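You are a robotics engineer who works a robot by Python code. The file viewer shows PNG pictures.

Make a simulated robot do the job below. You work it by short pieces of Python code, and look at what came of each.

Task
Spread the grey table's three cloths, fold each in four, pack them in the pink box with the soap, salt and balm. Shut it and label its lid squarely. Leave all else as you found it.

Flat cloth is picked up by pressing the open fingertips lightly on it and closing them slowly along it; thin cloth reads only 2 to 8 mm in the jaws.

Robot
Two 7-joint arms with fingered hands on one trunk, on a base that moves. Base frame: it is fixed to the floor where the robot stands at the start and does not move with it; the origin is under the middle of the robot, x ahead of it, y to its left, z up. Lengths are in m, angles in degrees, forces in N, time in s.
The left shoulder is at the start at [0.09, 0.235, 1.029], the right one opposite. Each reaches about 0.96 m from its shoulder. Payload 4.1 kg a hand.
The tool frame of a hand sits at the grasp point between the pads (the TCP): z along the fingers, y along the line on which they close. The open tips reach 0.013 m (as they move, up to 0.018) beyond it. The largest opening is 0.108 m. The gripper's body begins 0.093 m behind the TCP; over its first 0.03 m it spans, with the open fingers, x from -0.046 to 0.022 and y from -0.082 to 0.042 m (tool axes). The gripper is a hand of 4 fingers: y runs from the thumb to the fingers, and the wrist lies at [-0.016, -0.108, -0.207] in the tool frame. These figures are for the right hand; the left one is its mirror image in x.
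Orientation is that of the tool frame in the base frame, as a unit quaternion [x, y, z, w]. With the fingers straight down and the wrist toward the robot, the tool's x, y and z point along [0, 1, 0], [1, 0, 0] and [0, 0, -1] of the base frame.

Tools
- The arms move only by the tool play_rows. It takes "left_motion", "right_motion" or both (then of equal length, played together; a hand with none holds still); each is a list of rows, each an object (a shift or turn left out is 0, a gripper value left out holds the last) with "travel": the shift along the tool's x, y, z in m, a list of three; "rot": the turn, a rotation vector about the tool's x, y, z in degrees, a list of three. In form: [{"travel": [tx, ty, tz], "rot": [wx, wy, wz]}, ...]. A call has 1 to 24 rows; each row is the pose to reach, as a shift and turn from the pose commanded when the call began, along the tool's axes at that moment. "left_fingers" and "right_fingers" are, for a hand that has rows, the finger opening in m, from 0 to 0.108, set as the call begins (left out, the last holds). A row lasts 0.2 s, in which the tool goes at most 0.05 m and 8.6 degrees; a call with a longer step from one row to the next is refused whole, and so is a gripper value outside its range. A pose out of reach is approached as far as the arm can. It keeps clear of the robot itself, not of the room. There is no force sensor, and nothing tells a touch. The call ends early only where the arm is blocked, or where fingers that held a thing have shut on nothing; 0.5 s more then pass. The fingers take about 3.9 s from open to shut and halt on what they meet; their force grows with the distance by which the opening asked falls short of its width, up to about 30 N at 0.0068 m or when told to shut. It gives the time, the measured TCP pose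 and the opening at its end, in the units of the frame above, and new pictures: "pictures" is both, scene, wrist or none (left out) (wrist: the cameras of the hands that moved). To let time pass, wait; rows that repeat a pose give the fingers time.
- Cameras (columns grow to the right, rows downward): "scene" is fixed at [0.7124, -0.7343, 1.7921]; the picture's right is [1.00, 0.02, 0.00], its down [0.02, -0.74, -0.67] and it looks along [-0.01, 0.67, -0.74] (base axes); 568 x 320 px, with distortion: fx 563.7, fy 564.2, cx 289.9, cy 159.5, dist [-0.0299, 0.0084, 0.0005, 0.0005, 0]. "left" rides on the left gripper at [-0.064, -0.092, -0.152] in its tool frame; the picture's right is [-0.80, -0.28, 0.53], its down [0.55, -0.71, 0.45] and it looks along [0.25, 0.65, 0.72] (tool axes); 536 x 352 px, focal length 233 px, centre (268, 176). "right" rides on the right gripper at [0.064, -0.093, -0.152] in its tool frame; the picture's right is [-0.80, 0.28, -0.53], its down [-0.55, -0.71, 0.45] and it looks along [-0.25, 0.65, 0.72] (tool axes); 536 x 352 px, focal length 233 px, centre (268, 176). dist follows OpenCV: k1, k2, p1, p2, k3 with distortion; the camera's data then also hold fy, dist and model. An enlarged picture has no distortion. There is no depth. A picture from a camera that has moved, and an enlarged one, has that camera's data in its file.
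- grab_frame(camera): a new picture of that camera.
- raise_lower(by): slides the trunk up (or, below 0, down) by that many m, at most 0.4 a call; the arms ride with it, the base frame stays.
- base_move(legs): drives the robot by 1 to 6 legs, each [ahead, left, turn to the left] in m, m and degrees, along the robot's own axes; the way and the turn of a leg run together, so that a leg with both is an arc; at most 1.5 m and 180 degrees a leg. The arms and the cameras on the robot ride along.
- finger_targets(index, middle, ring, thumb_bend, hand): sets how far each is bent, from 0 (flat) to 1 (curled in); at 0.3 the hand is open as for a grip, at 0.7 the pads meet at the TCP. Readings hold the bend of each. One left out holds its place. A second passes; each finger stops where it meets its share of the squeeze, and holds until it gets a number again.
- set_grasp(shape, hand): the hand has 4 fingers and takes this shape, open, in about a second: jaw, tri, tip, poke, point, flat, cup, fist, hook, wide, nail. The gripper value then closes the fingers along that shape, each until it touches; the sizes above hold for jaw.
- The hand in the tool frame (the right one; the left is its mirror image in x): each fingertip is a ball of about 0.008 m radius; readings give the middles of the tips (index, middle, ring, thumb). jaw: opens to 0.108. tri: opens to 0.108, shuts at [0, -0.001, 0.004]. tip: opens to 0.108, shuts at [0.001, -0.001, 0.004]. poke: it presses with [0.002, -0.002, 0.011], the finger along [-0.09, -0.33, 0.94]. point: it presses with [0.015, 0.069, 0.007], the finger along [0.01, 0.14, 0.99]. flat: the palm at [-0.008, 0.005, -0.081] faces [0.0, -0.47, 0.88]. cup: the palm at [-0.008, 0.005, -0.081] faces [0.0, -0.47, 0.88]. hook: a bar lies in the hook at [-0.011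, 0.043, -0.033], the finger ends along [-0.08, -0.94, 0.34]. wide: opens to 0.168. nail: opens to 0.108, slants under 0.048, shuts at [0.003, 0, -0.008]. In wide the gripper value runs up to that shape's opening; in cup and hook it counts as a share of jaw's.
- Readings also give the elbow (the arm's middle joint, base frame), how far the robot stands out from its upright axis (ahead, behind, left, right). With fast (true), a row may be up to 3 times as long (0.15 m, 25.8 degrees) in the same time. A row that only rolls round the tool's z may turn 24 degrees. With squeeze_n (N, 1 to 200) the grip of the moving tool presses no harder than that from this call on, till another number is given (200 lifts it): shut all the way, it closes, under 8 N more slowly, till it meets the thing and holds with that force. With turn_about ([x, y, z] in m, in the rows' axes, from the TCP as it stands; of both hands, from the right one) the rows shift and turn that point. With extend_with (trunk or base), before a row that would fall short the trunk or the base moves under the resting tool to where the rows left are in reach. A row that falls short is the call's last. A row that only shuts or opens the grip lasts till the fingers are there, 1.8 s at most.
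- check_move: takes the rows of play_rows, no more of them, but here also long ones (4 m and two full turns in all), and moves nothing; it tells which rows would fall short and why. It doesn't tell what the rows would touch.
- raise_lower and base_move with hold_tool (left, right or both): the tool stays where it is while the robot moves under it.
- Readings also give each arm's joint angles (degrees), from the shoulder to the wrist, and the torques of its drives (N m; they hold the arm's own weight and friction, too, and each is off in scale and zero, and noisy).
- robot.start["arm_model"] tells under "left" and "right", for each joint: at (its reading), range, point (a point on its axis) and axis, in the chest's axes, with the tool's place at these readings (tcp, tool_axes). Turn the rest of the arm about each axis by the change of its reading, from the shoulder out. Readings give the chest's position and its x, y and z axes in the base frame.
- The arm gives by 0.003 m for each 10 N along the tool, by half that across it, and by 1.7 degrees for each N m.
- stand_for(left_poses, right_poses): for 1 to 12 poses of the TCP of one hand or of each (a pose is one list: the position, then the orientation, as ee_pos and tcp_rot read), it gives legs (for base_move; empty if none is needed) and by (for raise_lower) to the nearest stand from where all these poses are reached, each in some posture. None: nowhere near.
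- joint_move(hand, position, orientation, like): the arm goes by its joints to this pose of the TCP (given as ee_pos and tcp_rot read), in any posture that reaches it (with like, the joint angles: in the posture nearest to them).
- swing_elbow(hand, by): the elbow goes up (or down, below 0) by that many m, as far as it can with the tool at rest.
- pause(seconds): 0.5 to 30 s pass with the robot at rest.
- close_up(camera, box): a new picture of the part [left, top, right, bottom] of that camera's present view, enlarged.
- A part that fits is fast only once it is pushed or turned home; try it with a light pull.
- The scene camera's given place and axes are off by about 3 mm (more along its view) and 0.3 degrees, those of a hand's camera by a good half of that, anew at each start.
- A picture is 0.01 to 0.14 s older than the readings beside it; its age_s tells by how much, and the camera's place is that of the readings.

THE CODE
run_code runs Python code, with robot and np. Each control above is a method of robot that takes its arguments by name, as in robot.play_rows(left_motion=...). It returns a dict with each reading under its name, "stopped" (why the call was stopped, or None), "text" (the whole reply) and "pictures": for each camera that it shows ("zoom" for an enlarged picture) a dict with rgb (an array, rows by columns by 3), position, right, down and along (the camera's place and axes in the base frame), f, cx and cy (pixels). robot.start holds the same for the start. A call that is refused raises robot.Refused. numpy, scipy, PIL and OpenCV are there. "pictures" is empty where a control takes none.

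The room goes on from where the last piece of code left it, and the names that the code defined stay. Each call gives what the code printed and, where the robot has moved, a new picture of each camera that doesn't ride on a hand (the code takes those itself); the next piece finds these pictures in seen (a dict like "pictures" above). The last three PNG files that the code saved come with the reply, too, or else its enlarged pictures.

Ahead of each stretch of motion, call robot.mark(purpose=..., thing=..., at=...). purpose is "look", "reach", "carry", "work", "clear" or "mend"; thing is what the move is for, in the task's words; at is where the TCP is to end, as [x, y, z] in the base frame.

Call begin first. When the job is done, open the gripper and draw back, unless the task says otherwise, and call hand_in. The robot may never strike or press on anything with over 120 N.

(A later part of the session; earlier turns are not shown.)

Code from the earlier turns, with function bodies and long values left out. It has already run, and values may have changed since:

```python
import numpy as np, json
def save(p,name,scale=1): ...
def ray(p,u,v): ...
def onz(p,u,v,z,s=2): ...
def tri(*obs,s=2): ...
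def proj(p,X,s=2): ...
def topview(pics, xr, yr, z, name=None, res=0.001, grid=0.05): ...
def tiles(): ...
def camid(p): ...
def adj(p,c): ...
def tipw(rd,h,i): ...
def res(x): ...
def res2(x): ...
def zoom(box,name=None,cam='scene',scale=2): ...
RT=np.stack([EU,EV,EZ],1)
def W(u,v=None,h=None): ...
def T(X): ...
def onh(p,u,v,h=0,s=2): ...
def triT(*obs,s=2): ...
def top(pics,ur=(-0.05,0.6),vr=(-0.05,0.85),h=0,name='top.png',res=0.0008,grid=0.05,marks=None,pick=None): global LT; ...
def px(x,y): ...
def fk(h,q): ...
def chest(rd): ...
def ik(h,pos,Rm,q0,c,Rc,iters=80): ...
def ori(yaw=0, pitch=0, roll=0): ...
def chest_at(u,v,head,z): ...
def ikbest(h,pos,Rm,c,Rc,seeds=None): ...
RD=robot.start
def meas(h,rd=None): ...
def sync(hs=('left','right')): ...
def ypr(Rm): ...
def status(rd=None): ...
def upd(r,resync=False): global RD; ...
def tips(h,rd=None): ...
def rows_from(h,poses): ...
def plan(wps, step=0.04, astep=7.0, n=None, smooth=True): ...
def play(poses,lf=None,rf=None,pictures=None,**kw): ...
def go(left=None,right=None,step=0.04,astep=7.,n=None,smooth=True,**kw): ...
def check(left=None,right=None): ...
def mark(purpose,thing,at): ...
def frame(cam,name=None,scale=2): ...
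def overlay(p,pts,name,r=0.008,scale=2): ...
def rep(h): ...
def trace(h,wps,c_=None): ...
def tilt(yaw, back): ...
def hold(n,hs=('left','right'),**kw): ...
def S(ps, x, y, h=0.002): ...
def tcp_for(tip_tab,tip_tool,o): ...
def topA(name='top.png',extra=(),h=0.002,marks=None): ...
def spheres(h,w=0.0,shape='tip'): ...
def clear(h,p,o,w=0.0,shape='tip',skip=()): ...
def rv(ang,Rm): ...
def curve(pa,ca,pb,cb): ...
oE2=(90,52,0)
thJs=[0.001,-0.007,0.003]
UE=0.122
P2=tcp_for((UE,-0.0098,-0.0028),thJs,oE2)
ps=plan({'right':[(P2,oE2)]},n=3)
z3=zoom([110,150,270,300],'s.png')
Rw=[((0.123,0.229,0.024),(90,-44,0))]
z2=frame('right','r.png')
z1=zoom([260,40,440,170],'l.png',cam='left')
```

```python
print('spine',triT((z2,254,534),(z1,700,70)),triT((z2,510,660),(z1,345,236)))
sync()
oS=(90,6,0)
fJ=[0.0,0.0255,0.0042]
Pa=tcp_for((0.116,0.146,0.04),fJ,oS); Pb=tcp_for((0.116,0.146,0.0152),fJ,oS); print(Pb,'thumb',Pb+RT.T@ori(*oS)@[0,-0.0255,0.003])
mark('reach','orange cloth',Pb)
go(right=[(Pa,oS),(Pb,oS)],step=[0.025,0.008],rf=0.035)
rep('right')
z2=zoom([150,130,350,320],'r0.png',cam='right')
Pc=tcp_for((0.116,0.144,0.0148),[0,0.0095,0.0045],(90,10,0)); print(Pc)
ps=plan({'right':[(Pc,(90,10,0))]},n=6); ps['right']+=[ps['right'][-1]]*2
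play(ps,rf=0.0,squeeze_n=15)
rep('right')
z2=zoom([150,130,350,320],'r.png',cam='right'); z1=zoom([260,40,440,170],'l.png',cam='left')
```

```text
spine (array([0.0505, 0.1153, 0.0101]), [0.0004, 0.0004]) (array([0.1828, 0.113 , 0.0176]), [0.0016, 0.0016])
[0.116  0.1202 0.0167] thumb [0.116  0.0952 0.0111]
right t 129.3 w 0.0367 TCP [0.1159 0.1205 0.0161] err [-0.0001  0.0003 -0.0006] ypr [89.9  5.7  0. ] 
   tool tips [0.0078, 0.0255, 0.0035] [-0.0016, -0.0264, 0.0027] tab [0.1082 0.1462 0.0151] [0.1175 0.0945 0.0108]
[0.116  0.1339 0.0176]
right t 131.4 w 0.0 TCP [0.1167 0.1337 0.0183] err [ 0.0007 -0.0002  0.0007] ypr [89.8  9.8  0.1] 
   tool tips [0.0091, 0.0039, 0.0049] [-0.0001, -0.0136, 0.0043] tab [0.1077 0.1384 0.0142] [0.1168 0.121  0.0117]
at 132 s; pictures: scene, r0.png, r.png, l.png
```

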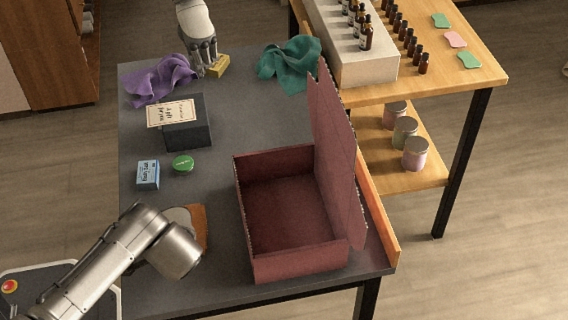

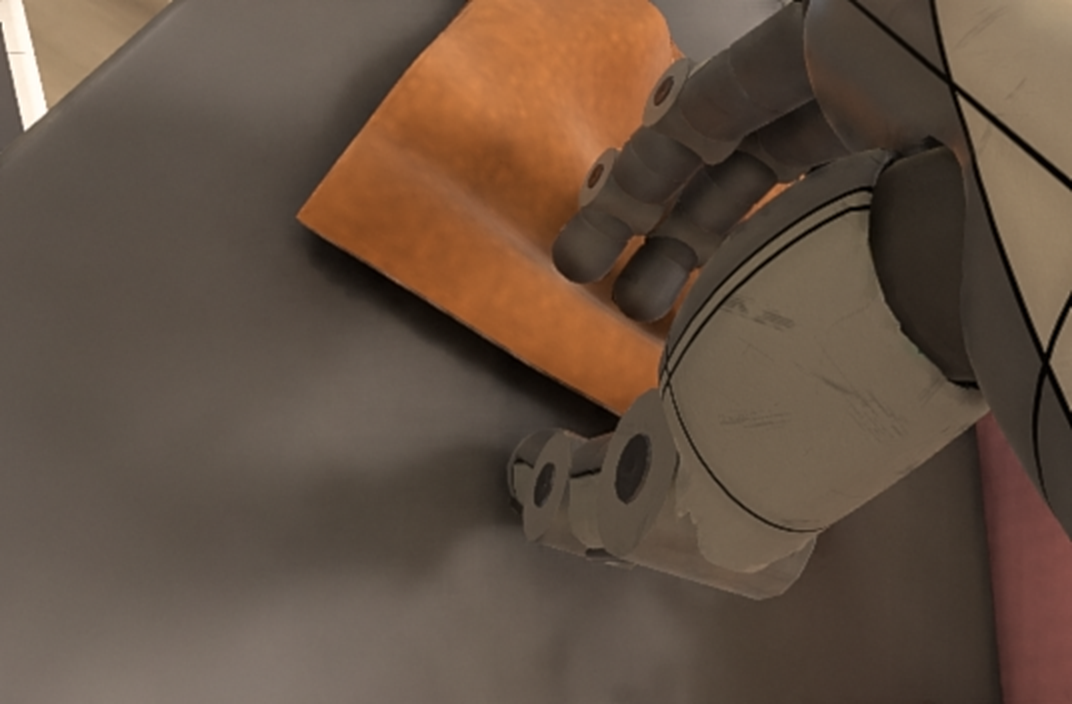

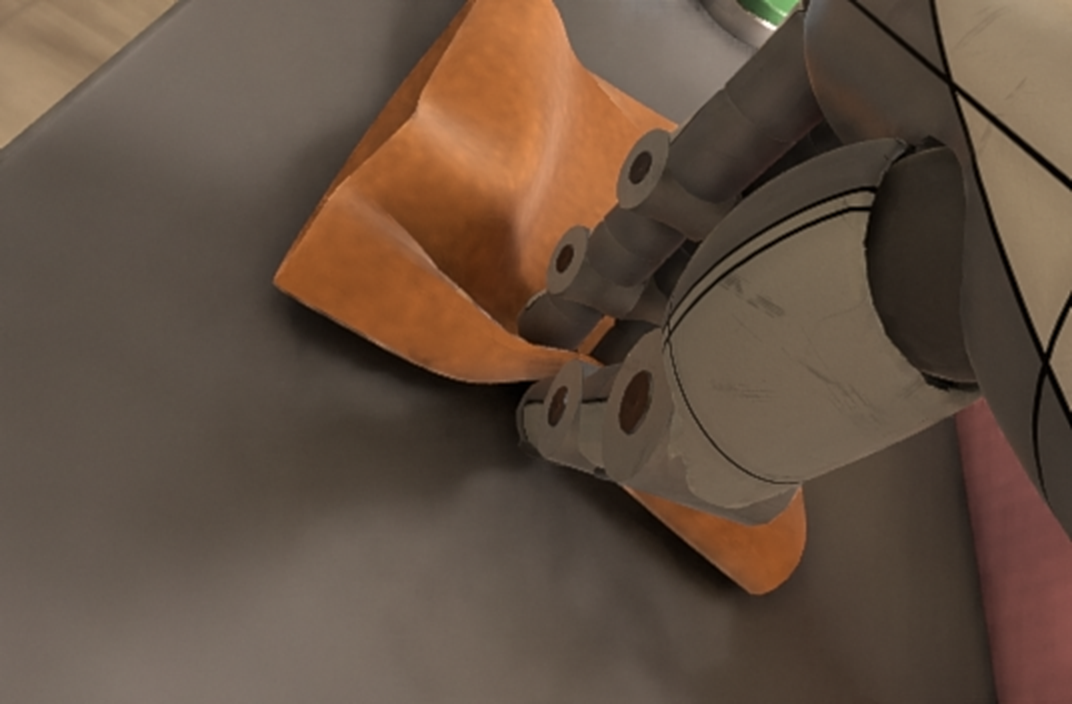

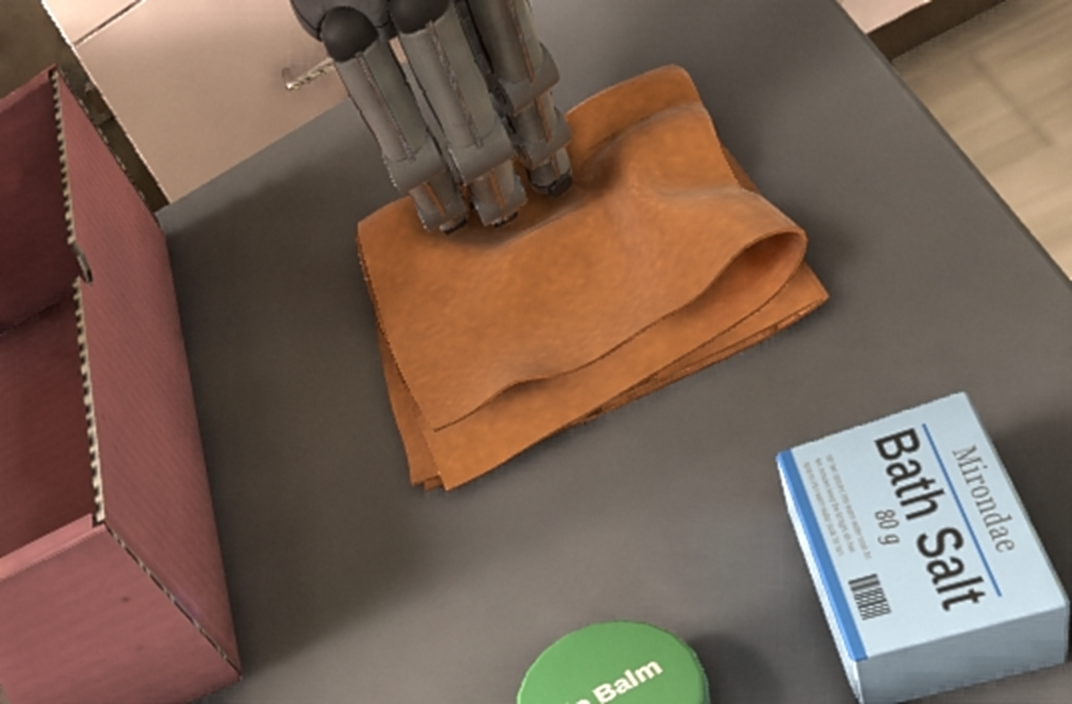

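```python
oB=rv(-7,ori(90,0,0))
Rw=[((0.118,0.15,0.06),(90,10,0)),((0.125,0.19,0.15),(90,8,0)),((0.18,0.20,0.245),(90,5,0)),((0.29,0.205,0.25),rv(-4,ori(90,2,0))),((0.355,0.215,0.21),oB)]
trace('right',Rw+[((0.355,0.255,0.135),oB),((0.355,0.142,0.022),oB)])
print([clear('right',p,o,0,'jaw')[0] for p,o in Rw+[((0.355,0.255,0.135),oB),((0.355,0.142,0.022),oB)]])
mark('carry','orange cloth',Rw[-1][0])
go(right=Rw[:2],step=[0.015,0.025])
rep('right')
z2=frame('right','r.png'); z1=zoom([200,0,460,200],'l.png',cam='left')
```

```text
right [0.118 0.15  0.06 ] err 0.000 marg 33 [ 26.  49. -46. 111.  85. -54. -48.] elbow [-0.13 -0.21  0.3 ]
   right [0.125 0.19  0.15 ] err 0.000 marg 23 [ 35.  51. -48. 120.  82. -57. -32.] elbow [-0.08 -0.21  0.34]
   right [0.18  0.2   0.245] err 0.000 marg 27 [ 50.  52. -48. 116.  91. -63. -27.] elbow [-0.02 -0.19  0.41]
   right [0.29  0.205 0.25 ] err 0.000 marg 49 [ 60.  44. -51.  94.  93. -66. -38.] elbow [ 0.03 -0.13  0.43]
   right [0.355 0.215 0.21 ] err 0.000 marg 49 [ 63.  35. -52.  77.  90. -65. -49.] elbow [ 0.05 -0.08  0.42]
   right [0.355 0.255 0.135] err 0.000 marg 49 [ 59.  27. -54.  69.  86. -61. -52.] elbow [ 0.05 -0.03  0.38]
   right [0.355 0.142 0.022] err 0.000 marg 48 [ 52.  25. -46.  51.  88. -62. -77.] elbow [ 0.03 -0.04  0.33]
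[(0.048, 'table', 15), (0.113, 'boxF', 16), (0.15, 'boxF', 16), (0.11, 'lid', 9), (0.048, 'lid', 12), (0.03, 'boxL', 0), (0.01, 'table', 15)]
right t 133.9 w 0.0 TCP [0.1254 0.1908 0.1499] err [ 0.0004  0.0008 -0.0001] ypr [89.8  7.9  0. ] 
   tool tips [0.0098, 0.0024, 0.0057] [0.0013, -0.0103, 0.0039] tab [0.1156 0.194  0.1446] [0.124  0.1812 0.1446]
at 135 s; pictures: scene, r.png, l.png
```

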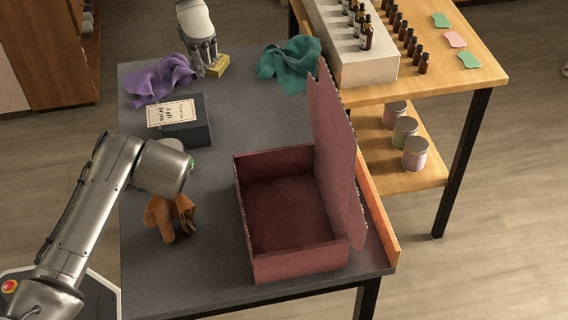

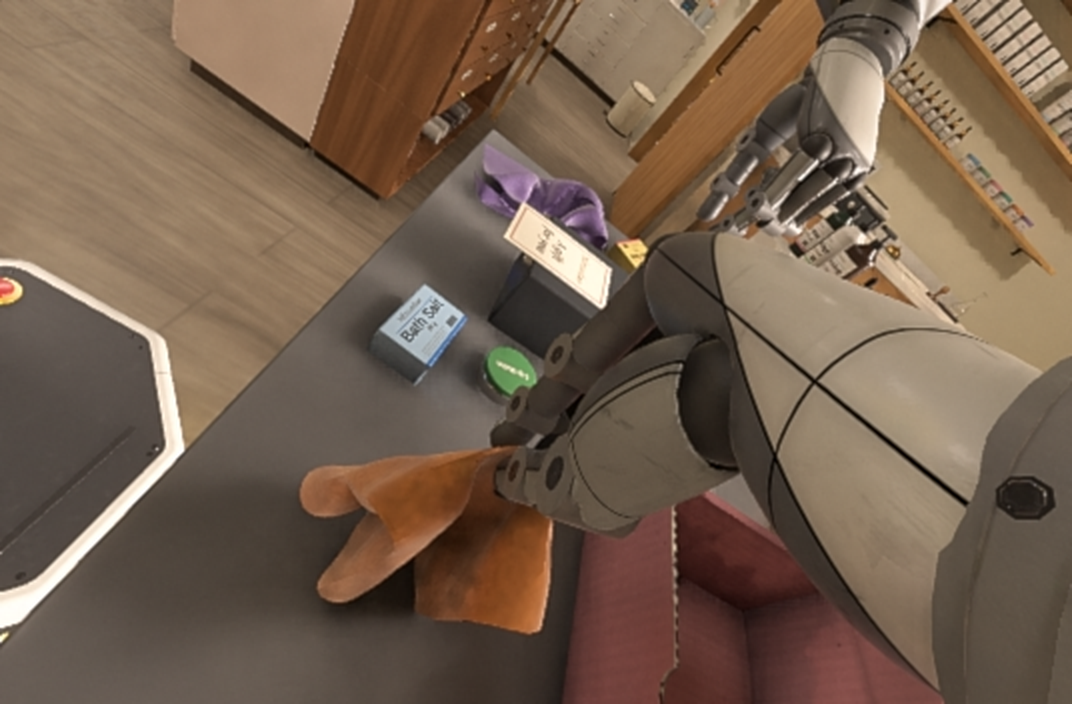

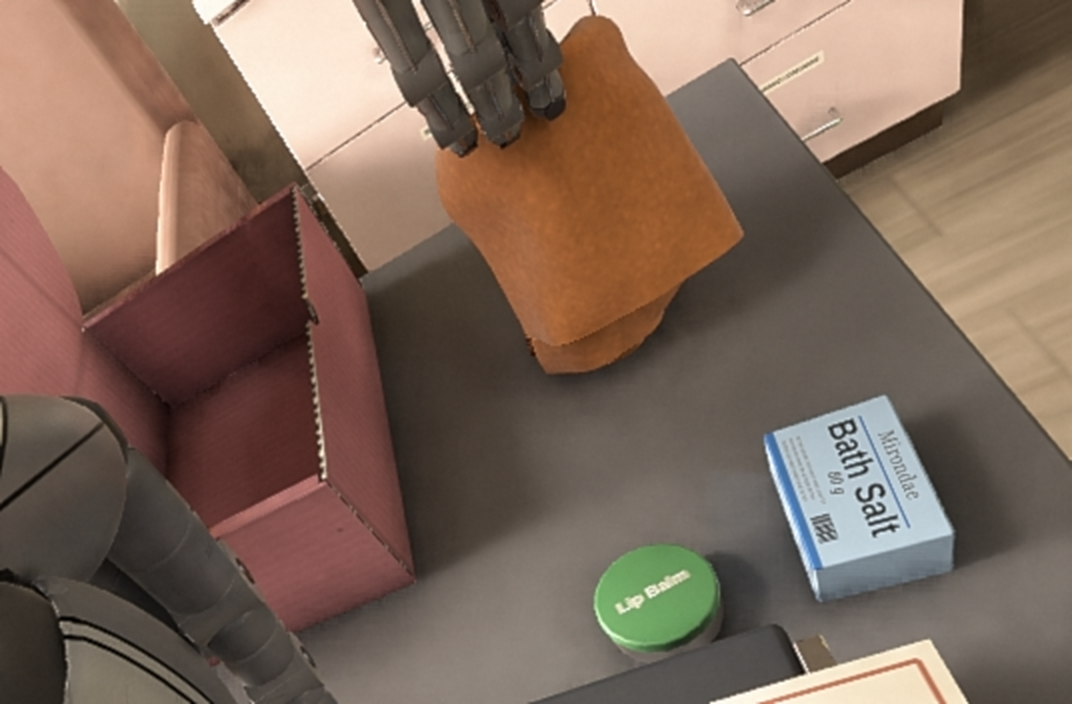

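```python
z2=zoom([130,195,310,330],'r.png',cam='right'); z1=zoom([295,0,405,120],'l.png',cam='left'); z3=zoom([125,180,215,250],'s.png')
```

```text
at 137 s; pictures: r.png, l.png, s.png
```

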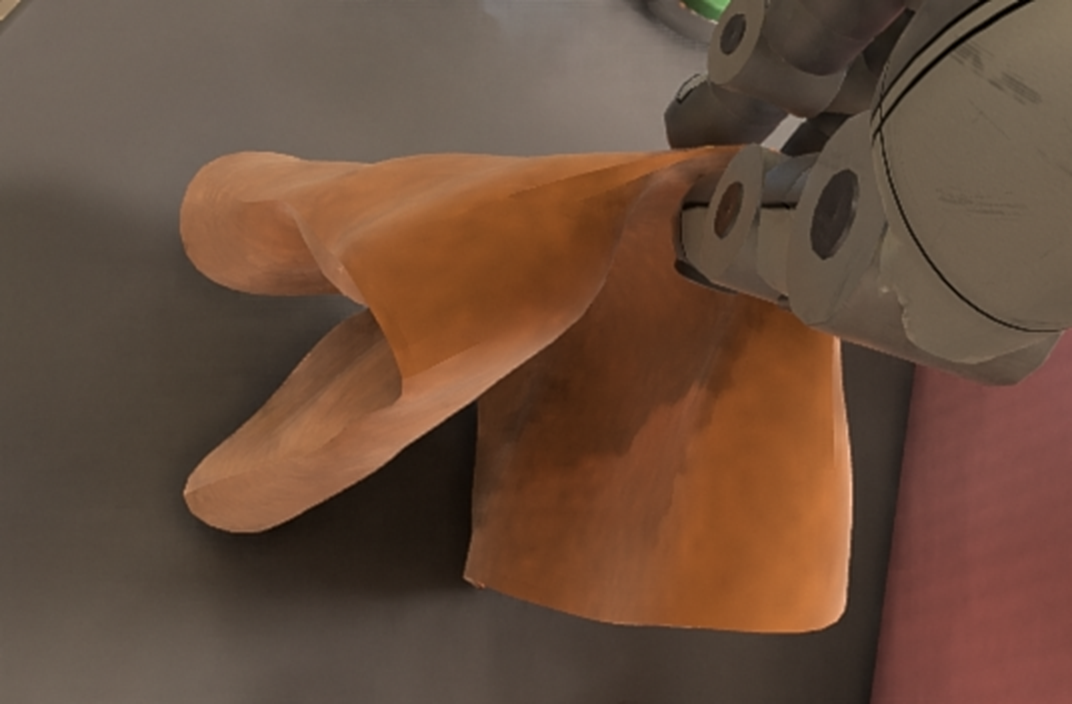

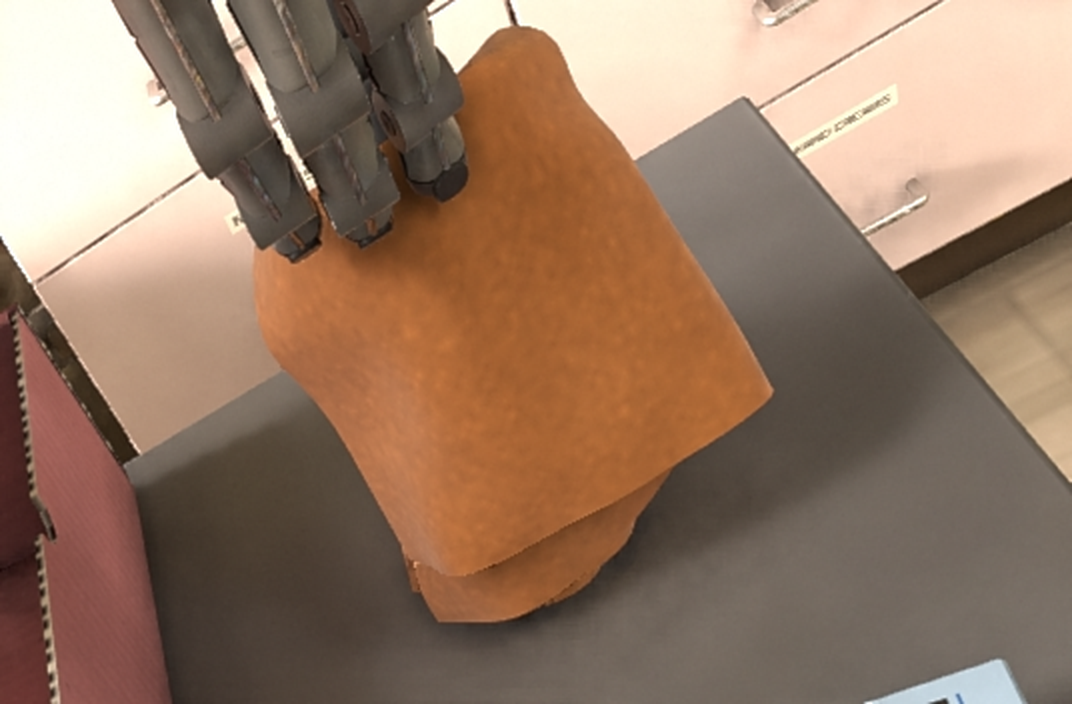

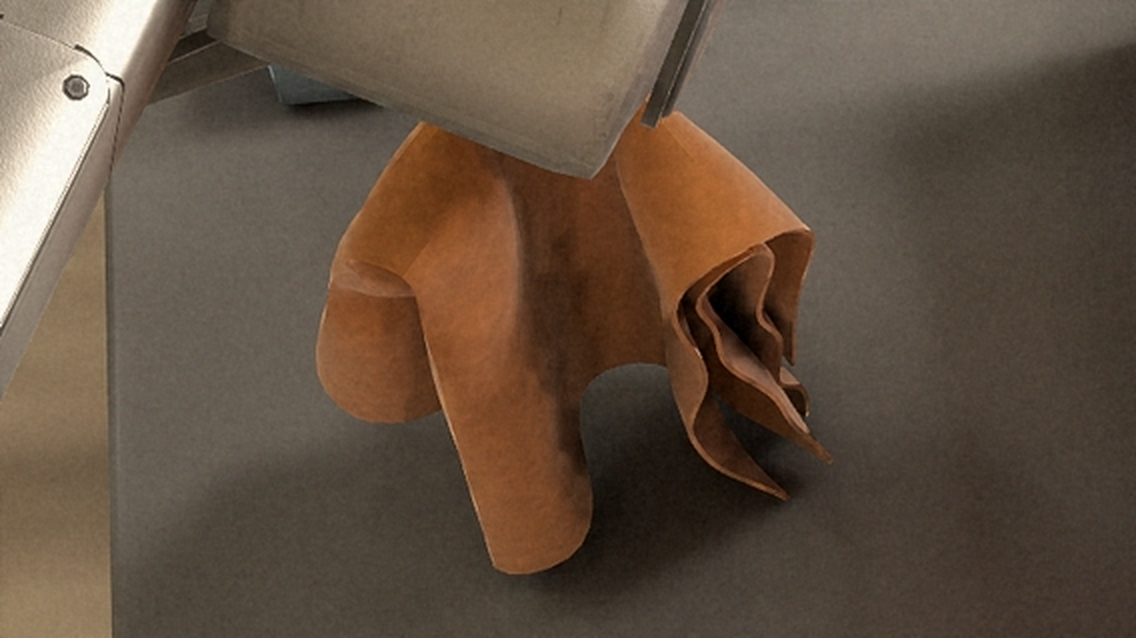

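```python
print(triT((z3,530,572),(z2,235,530)),triT((z3,370,420),(z2,200,260)),triT((z3,790,497),(z2,470,580)),triT((z3,790,497),(z2,840,625)),triT((z3,810,232),(z1,262,300)))
Rw=[((0.15,0.185,0.24),(90,4,0)),((0.22,0.16,0.275),(90,2,0)),((0.32,0.13,0.265),rv(-4,ori(90,0,0))),((0.358,0.118,0.20),oB),((0.358,0.115,0.17),oB)]
print([clear('right',p,o,0,'jaw')[0] for p,o in Rw+[((0.358,0.225,0.02),oB)]])
check(right=Rw)
```

```text
(array([0.0984, 0.151 , 0.0154]), [0.0019, 0.0019]) (array([0.0662, 0.1868, 0.0332]), [0.0002, 0.0002]) (array([ 0.1547,  0.1678, -0.0009]), [0.0015, 0.0015]) (array([0.1695, 0.1291, 0.0959]), [0.0256, 0.0256]) (array([0.1731, 0.1517, 0.1172]), [0.001, 0.001])
[(0.158, 'boxF', 16), (0.169, 'boxF', 15), (0.08, 'lid', 9), (0.045, 'lid', 12), (0.038, 'lid', 13), (0.008, 'table', 15)]
every row is in reach
right fingertips at the last pose, as now bent (base frame): [[0.685, -0.057, 0.964], [0.704, -0.054, 0.966], [0.72, -0.052, 0.973], [0.696, -0.069, 0.966]]
at 137 s; pictures: scene
```

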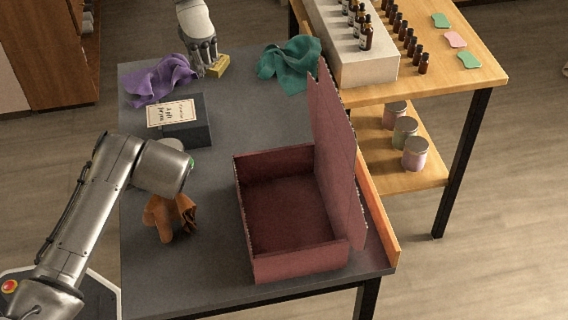

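```python
Rw=[((0.15,0.185,0.24),(90,4,0)),((0.22,0.16,0.275),(90,2,0)),((0.33,0.125,0.27),rv(-4,ori(90,0,0))),((0.36,0.11,0.21),oB),((0.36,0.108,0.165),oB)]
mark('carry','orange cloth',(0.36,0.225,0.02))
go(right=Rw,step=[0.03,0.03,0.03,0.025,0.018])
z2=zoom([60,130,340,350],'r.png',cam='right'); z1=zoom([160,20,340,190],'l.png',cam='left'); z3=zoom([220,130,380,290],'s.png')
```

```text
at 141 s; pictures: scene, r.png, l.png, s.png
```

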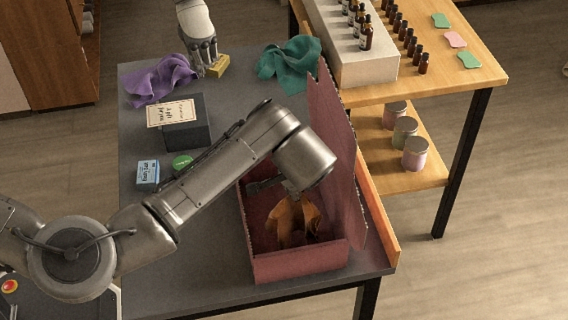

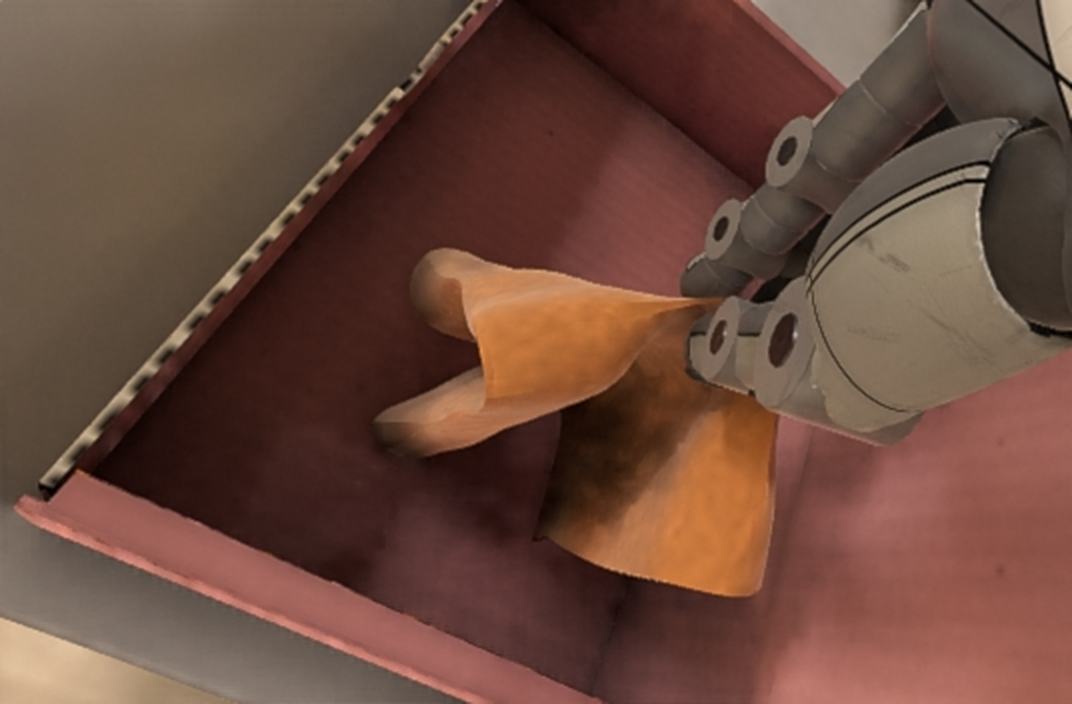

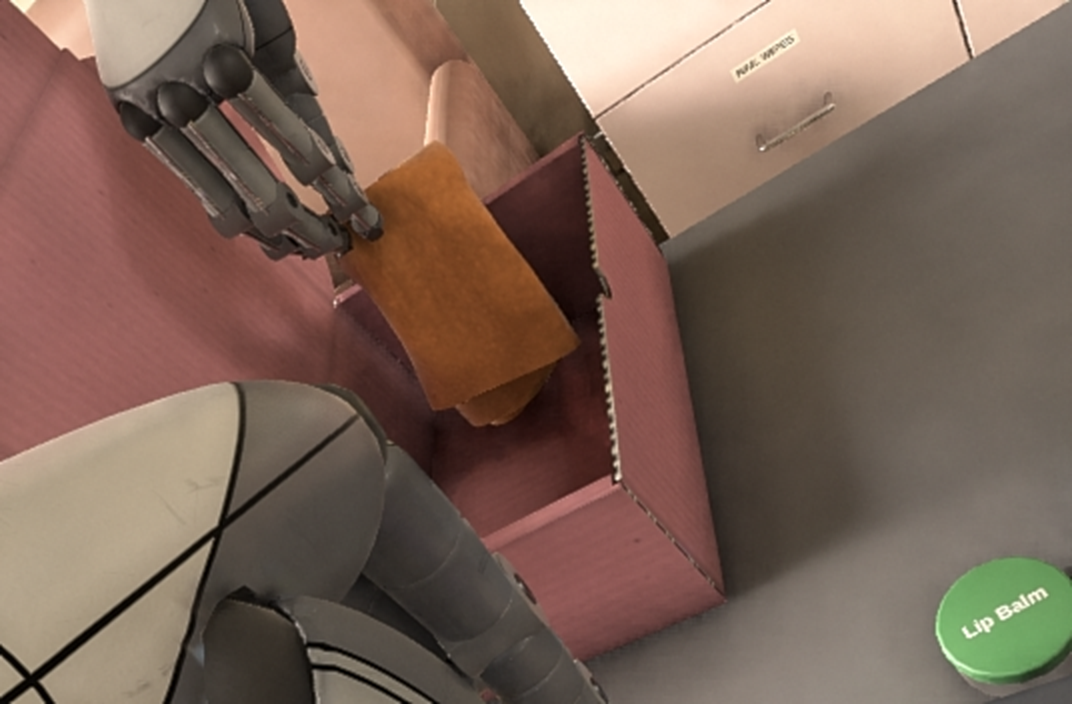

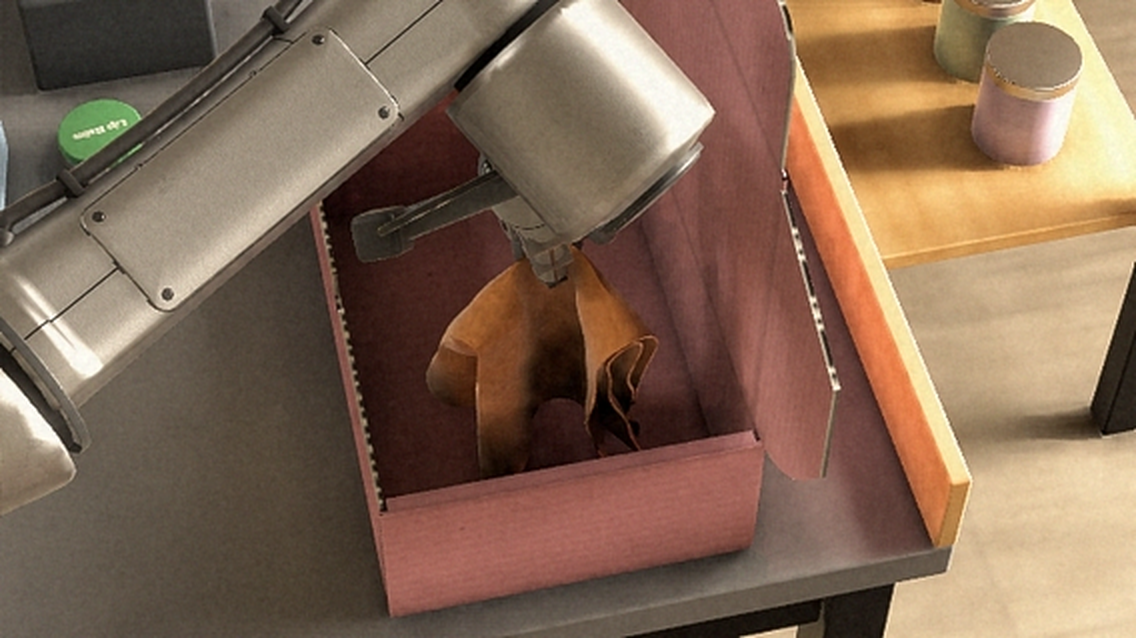

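```python
status()
Rw=[((0.36,0.118,0.140),oB),((0.36,0.150,0.108),oB),((0.36,0.190,0.070),oB),((0.36,0.218,0.042),oB)]
print([clear('right',p,o,0,'jaw')[0] for p,o in Rw])
mark('carry','orange cloth',(0.36,0.225,0.024))
go(right=Rw,step=0.014)
z2=zoom([60,130,340,350],'r.png',cam='right'); z3=zoom([220,130,380,290],'s.png')
```

```text
t 140.2 stopped None
  left T [0.2206 0.4819 0.1886] ypr [-74.9   0.2  -0.5] err [ 0.0007  0.0009 -0.0005] w 0.0185 tip q [81.7, 65.0, -100.5, 111.1, 105.4, -25.8, -27.3]
  right T [0.3603 0.1089 0.1639] ypr [89.9  0.  -6.8] err [ 0.0003  0.0009 -0.0011] w 0.0 jaw q [54.1, 38.7, -42.7, 72.7, 90.1, -70.9, -61.8]
[(0.034, 'lid', 13), (0.033, 'lid', 13), (0.033, 'lid', 13), (0.016, 'boxL', 2)]
at 145 s; pictures: scene, r.png, s.png
```

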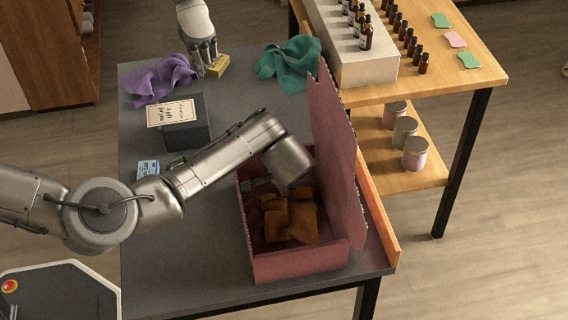

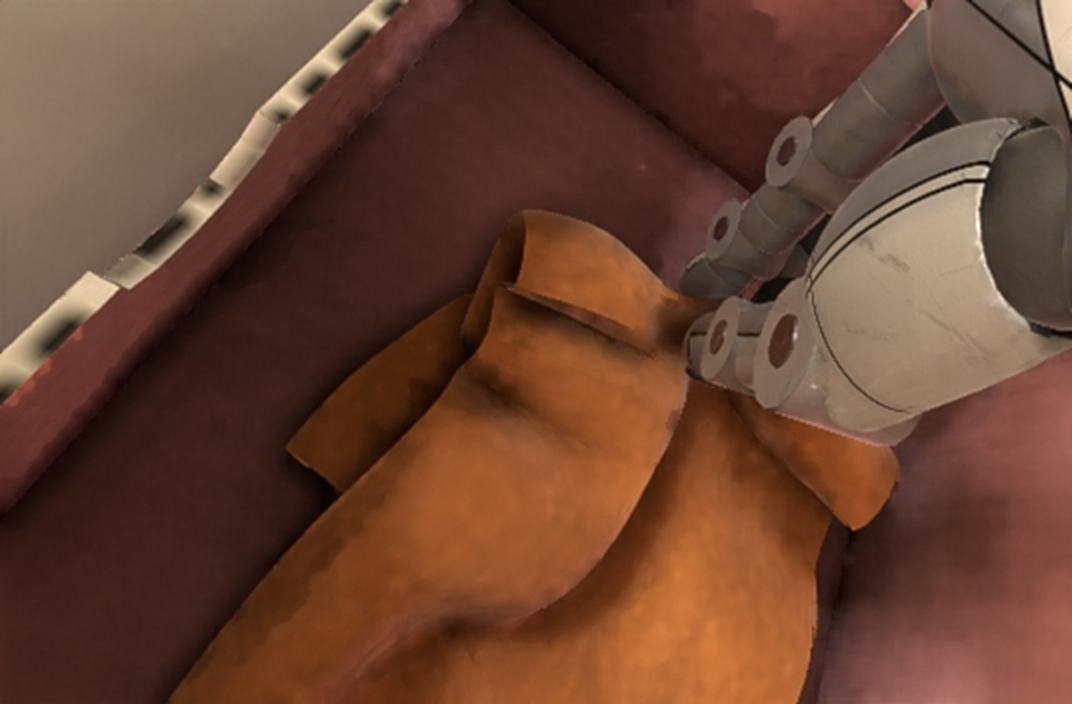

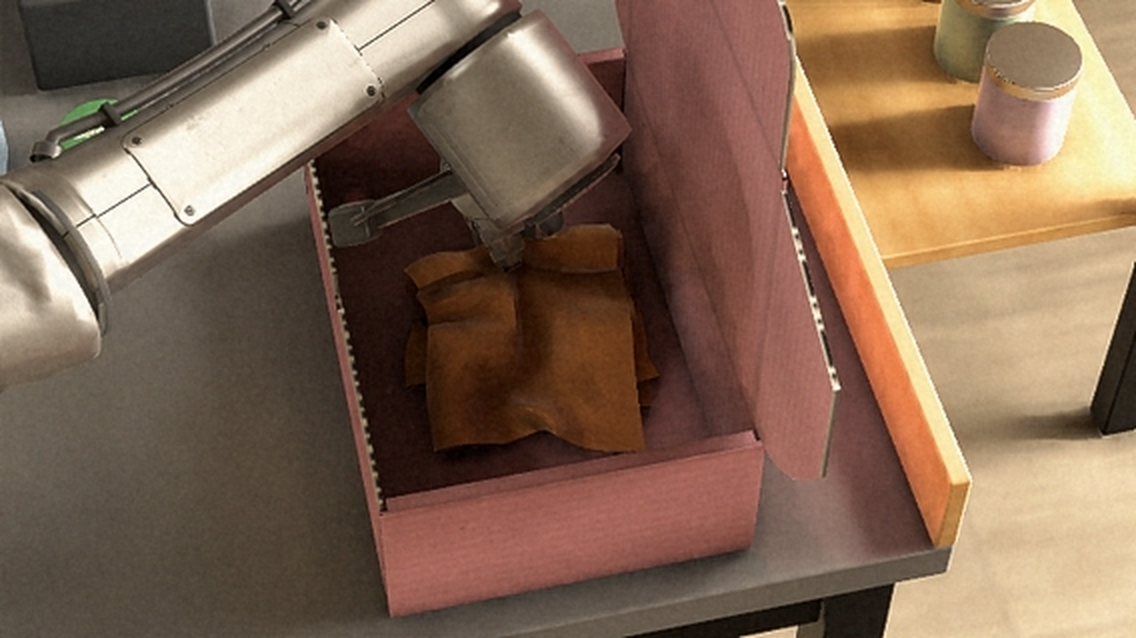

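```python
oB2=rv(-7,ori(90,6,0))
print(clear('right',(0.36,0.231,0.026),oB2,0.012,'jaw'))
go(right=[((0.36,0.231,0.026),oB2)],step=0.01)
mark('clear','orange cloth',(0.33,0.2,0.17))
hold(1,('right',),rf=0.012)
go(right=[((0.36,0.231,0.06),oB2),((0.35,0.215,0.125),oB2),((0.33,0.17,0.17),rv(-7,ori(80,0,0)))],step=[0.012,0.025,0.03])
status()
z2=zoom([100,100,380,350],'r.png',cam='right'); z3=zoom([220,130,380,290],'s.png')
```

```text
[(0.004, 'boxL', 2), (0.016, 'table', 15)]
t 149.2 stopped None
  left T [0.2208 0.4824 0.1883] ypr [-74.9   0.2  -0.5] err [ 0.0009  0.0013 -0.0008] w 0.0185 tip q [81.8, 65.1, -100.4, 111.0, 105.7, -26.0, -27.4]
  right T [0.33   0.1702 0.1698] ypr [80.1  0.9 -6.9] err [ 0.      0.0002 -0.0002] w 0.013 jaw q [50.6, 39.4, -46.0, 88.8, 78.7, -62.7, -37.4]
at 149 s; pictures: scene, r.png, s.png
```

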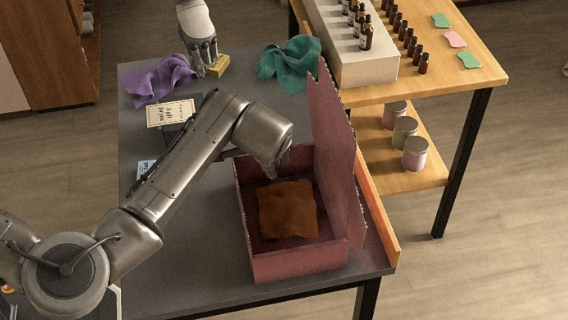

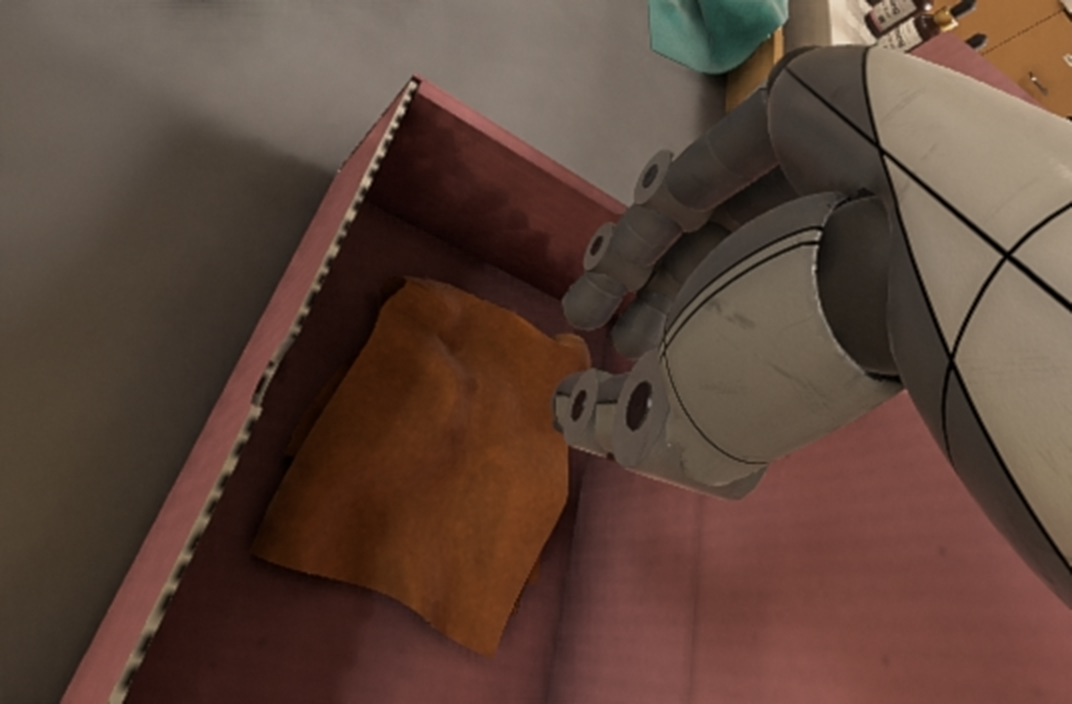

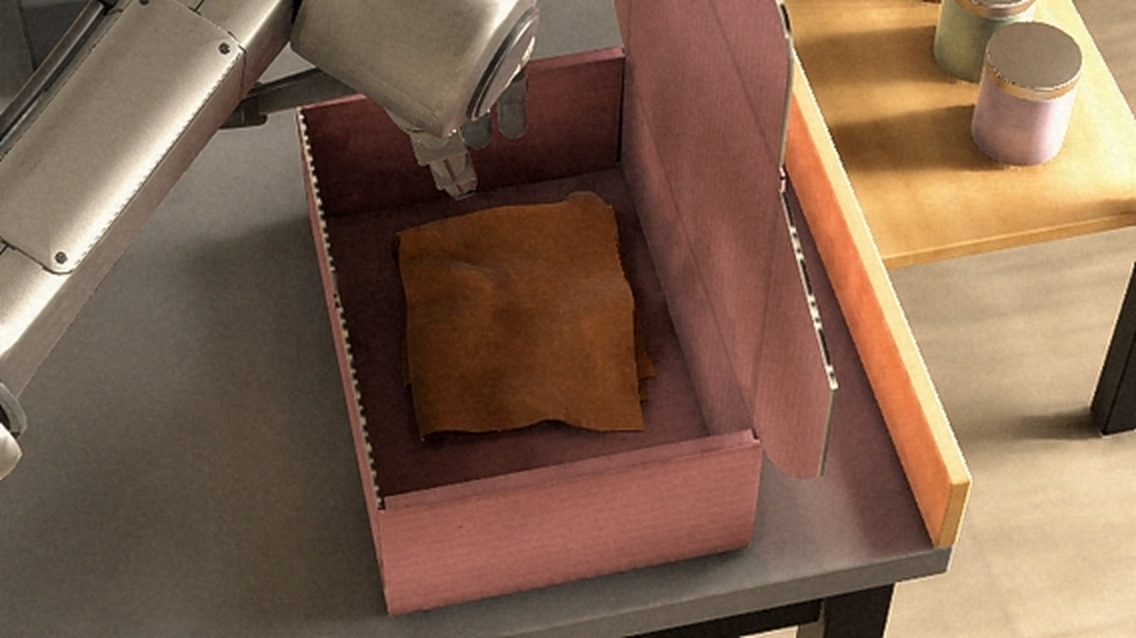

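```python
def bright(p,g=0.55):
    q=dict(p); q['rgb']=(255*(p['rgb']/255.)**g).astype(np.uint8); return q
z3=zoom([245,170,335,250]); save(bright(z3),'s.png',2)
z2=zoom([165,185,315,340],cam='right'); save(bright(z2),'r.png',2)
_=top([bright(z3)],(0.25,0.46),(0.05,0.30),h=0.008,res=0.0003,grid=0.02)
```

```text
at 149 s; pictures: s.png, r.png, top.png
```

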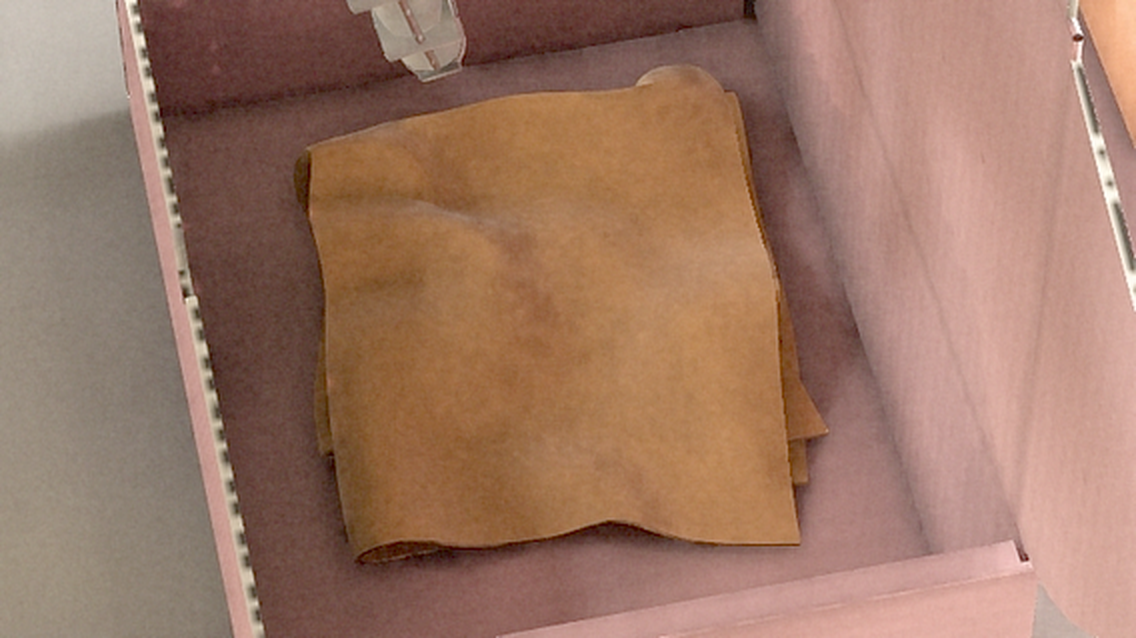

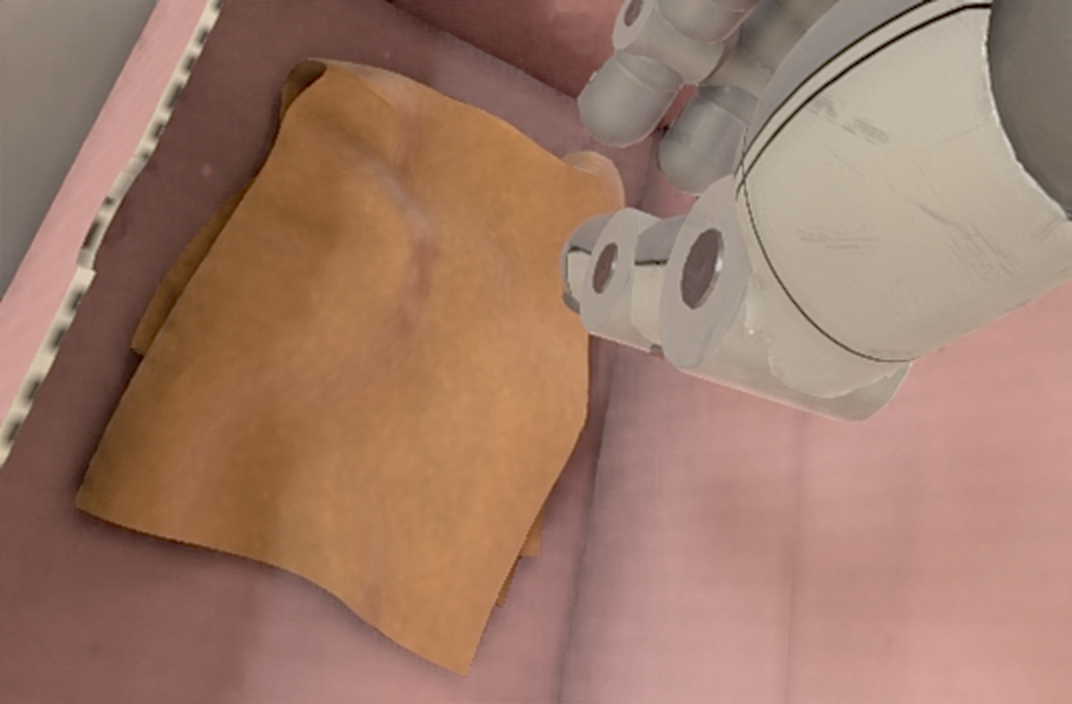

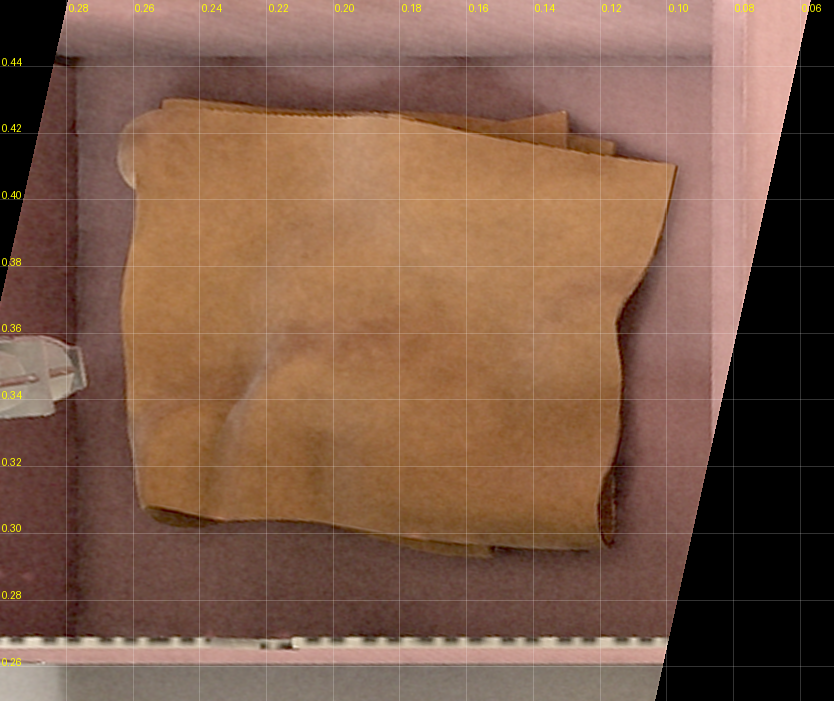

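```python
sync()
oM=(0,1,0)
Rw=[((0.35,0.19,0.12),(25,1,0)),((0.357,0.198,0.05),oM)]
print([clear('right',p,o,0.07,'jaw') for p,o in Rw+[((0.357,0.198,0.022),oM),((0.359,0.23,0.022),oM)]])
mark('mend','orange cloth',(0.359,0.228,0.022))
go(right=Rw,step=0.025,rf=0.07)
print(RD['right_fingertips']); print(tips('right'))
z2=zoom([120,100,400,350],cam='right'); save(bright(z2),'r.png',2)
```

```text
[[(0.024, 'lid', 18), (0.024, 'wings', 18)], [(0.023, 'boxF', 6), (0.023, 'lid', 2)], [(0.01, 'table', 15), (0.023, 'boxF', 6)], [(0.01, 'table', 15), (0.021, 'lid', 2)]]
[[0.0089, 0.0423, 0.0042], [-0.0091, 0.0418, 0.0037], [-0.028, 0.0426, -0.0008], [-0.0046, -0.0431, 0.0029]]
[[0.4004 0.2074 0.047 ]
 [0.3999 0.1894 0.0476]
 [0.4006 0.1705 0.0522]
 [0.315  0.194  0.0468]]
at 153 s; pictures: scene, r.png
```

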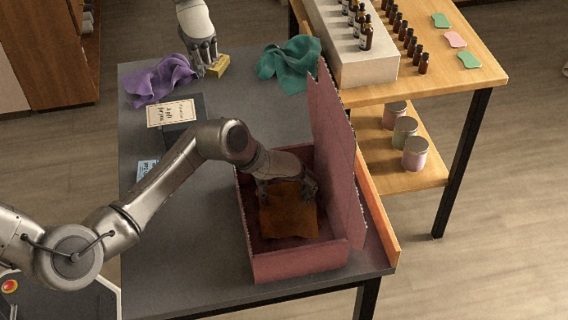

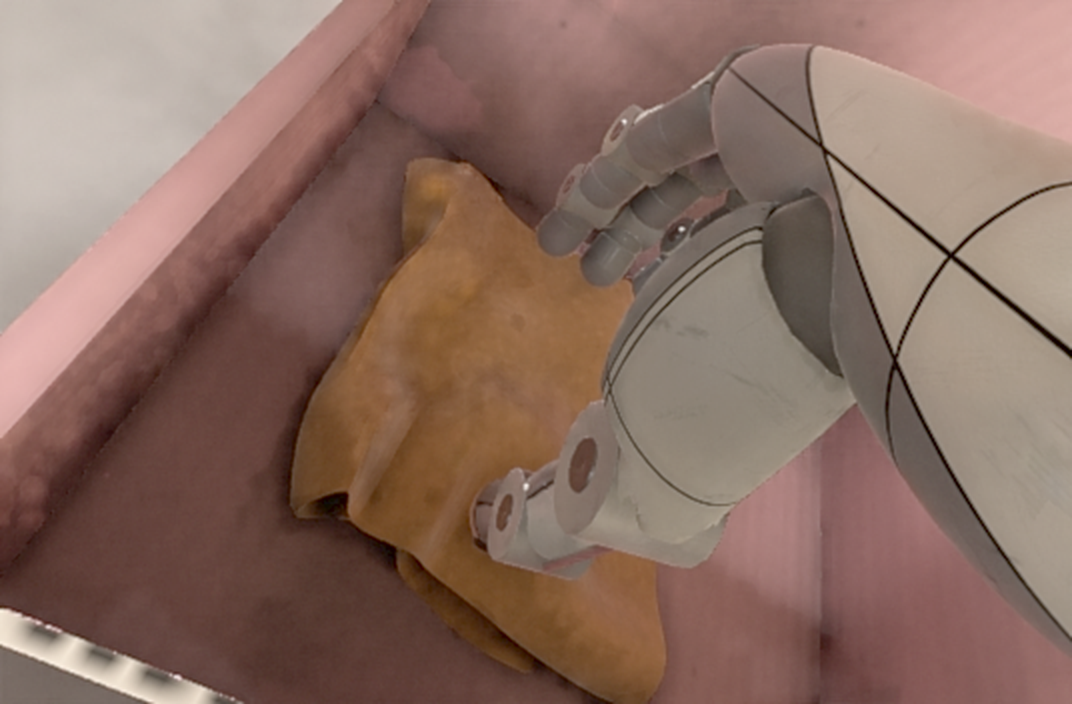

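```python
go(right=[((0.356,0.198,0.0215),oM)],step=0.008)
rep('right')
go(right=[((0.358,0.214,0.0215),oM)],step=0.006)
rep('right')
z3=zoom([245,170,335,250]); save(bright(z3),'s.png',2)
z2=zoom([120,100,400,350],cam='right'); save(bright(z2),'r.png',2)
```

```text
right t 154.0 w 0.0694 TCP [0.3571 0.1991 0.0217] err [0.0011 0.0011 0.0002] ypr [-0.1  1.   0.2] 
   tool tips [0.0089, 0.0423, 0.0042] [-0.0046, -0.0431, 0.0029] tab [0.3995 0.208  0.0183] [0.3141 0.1945 0.018 ]
right t 155.1 w 0.0694 TCP [0.3589 0.2145 0.0221] err [0.0009 0.0005 0.0006] ypr [-0.1  0.9  0.3] 
   tool tips [0.0089, 0.0423, 0.0042] [-0.0046, -0.0431, 0.0029] tab [0.4013 0.2234 0.0186] [0.3159 0.21   0.0185]
at 155 s; pictures: scene, s.png, r.png
```

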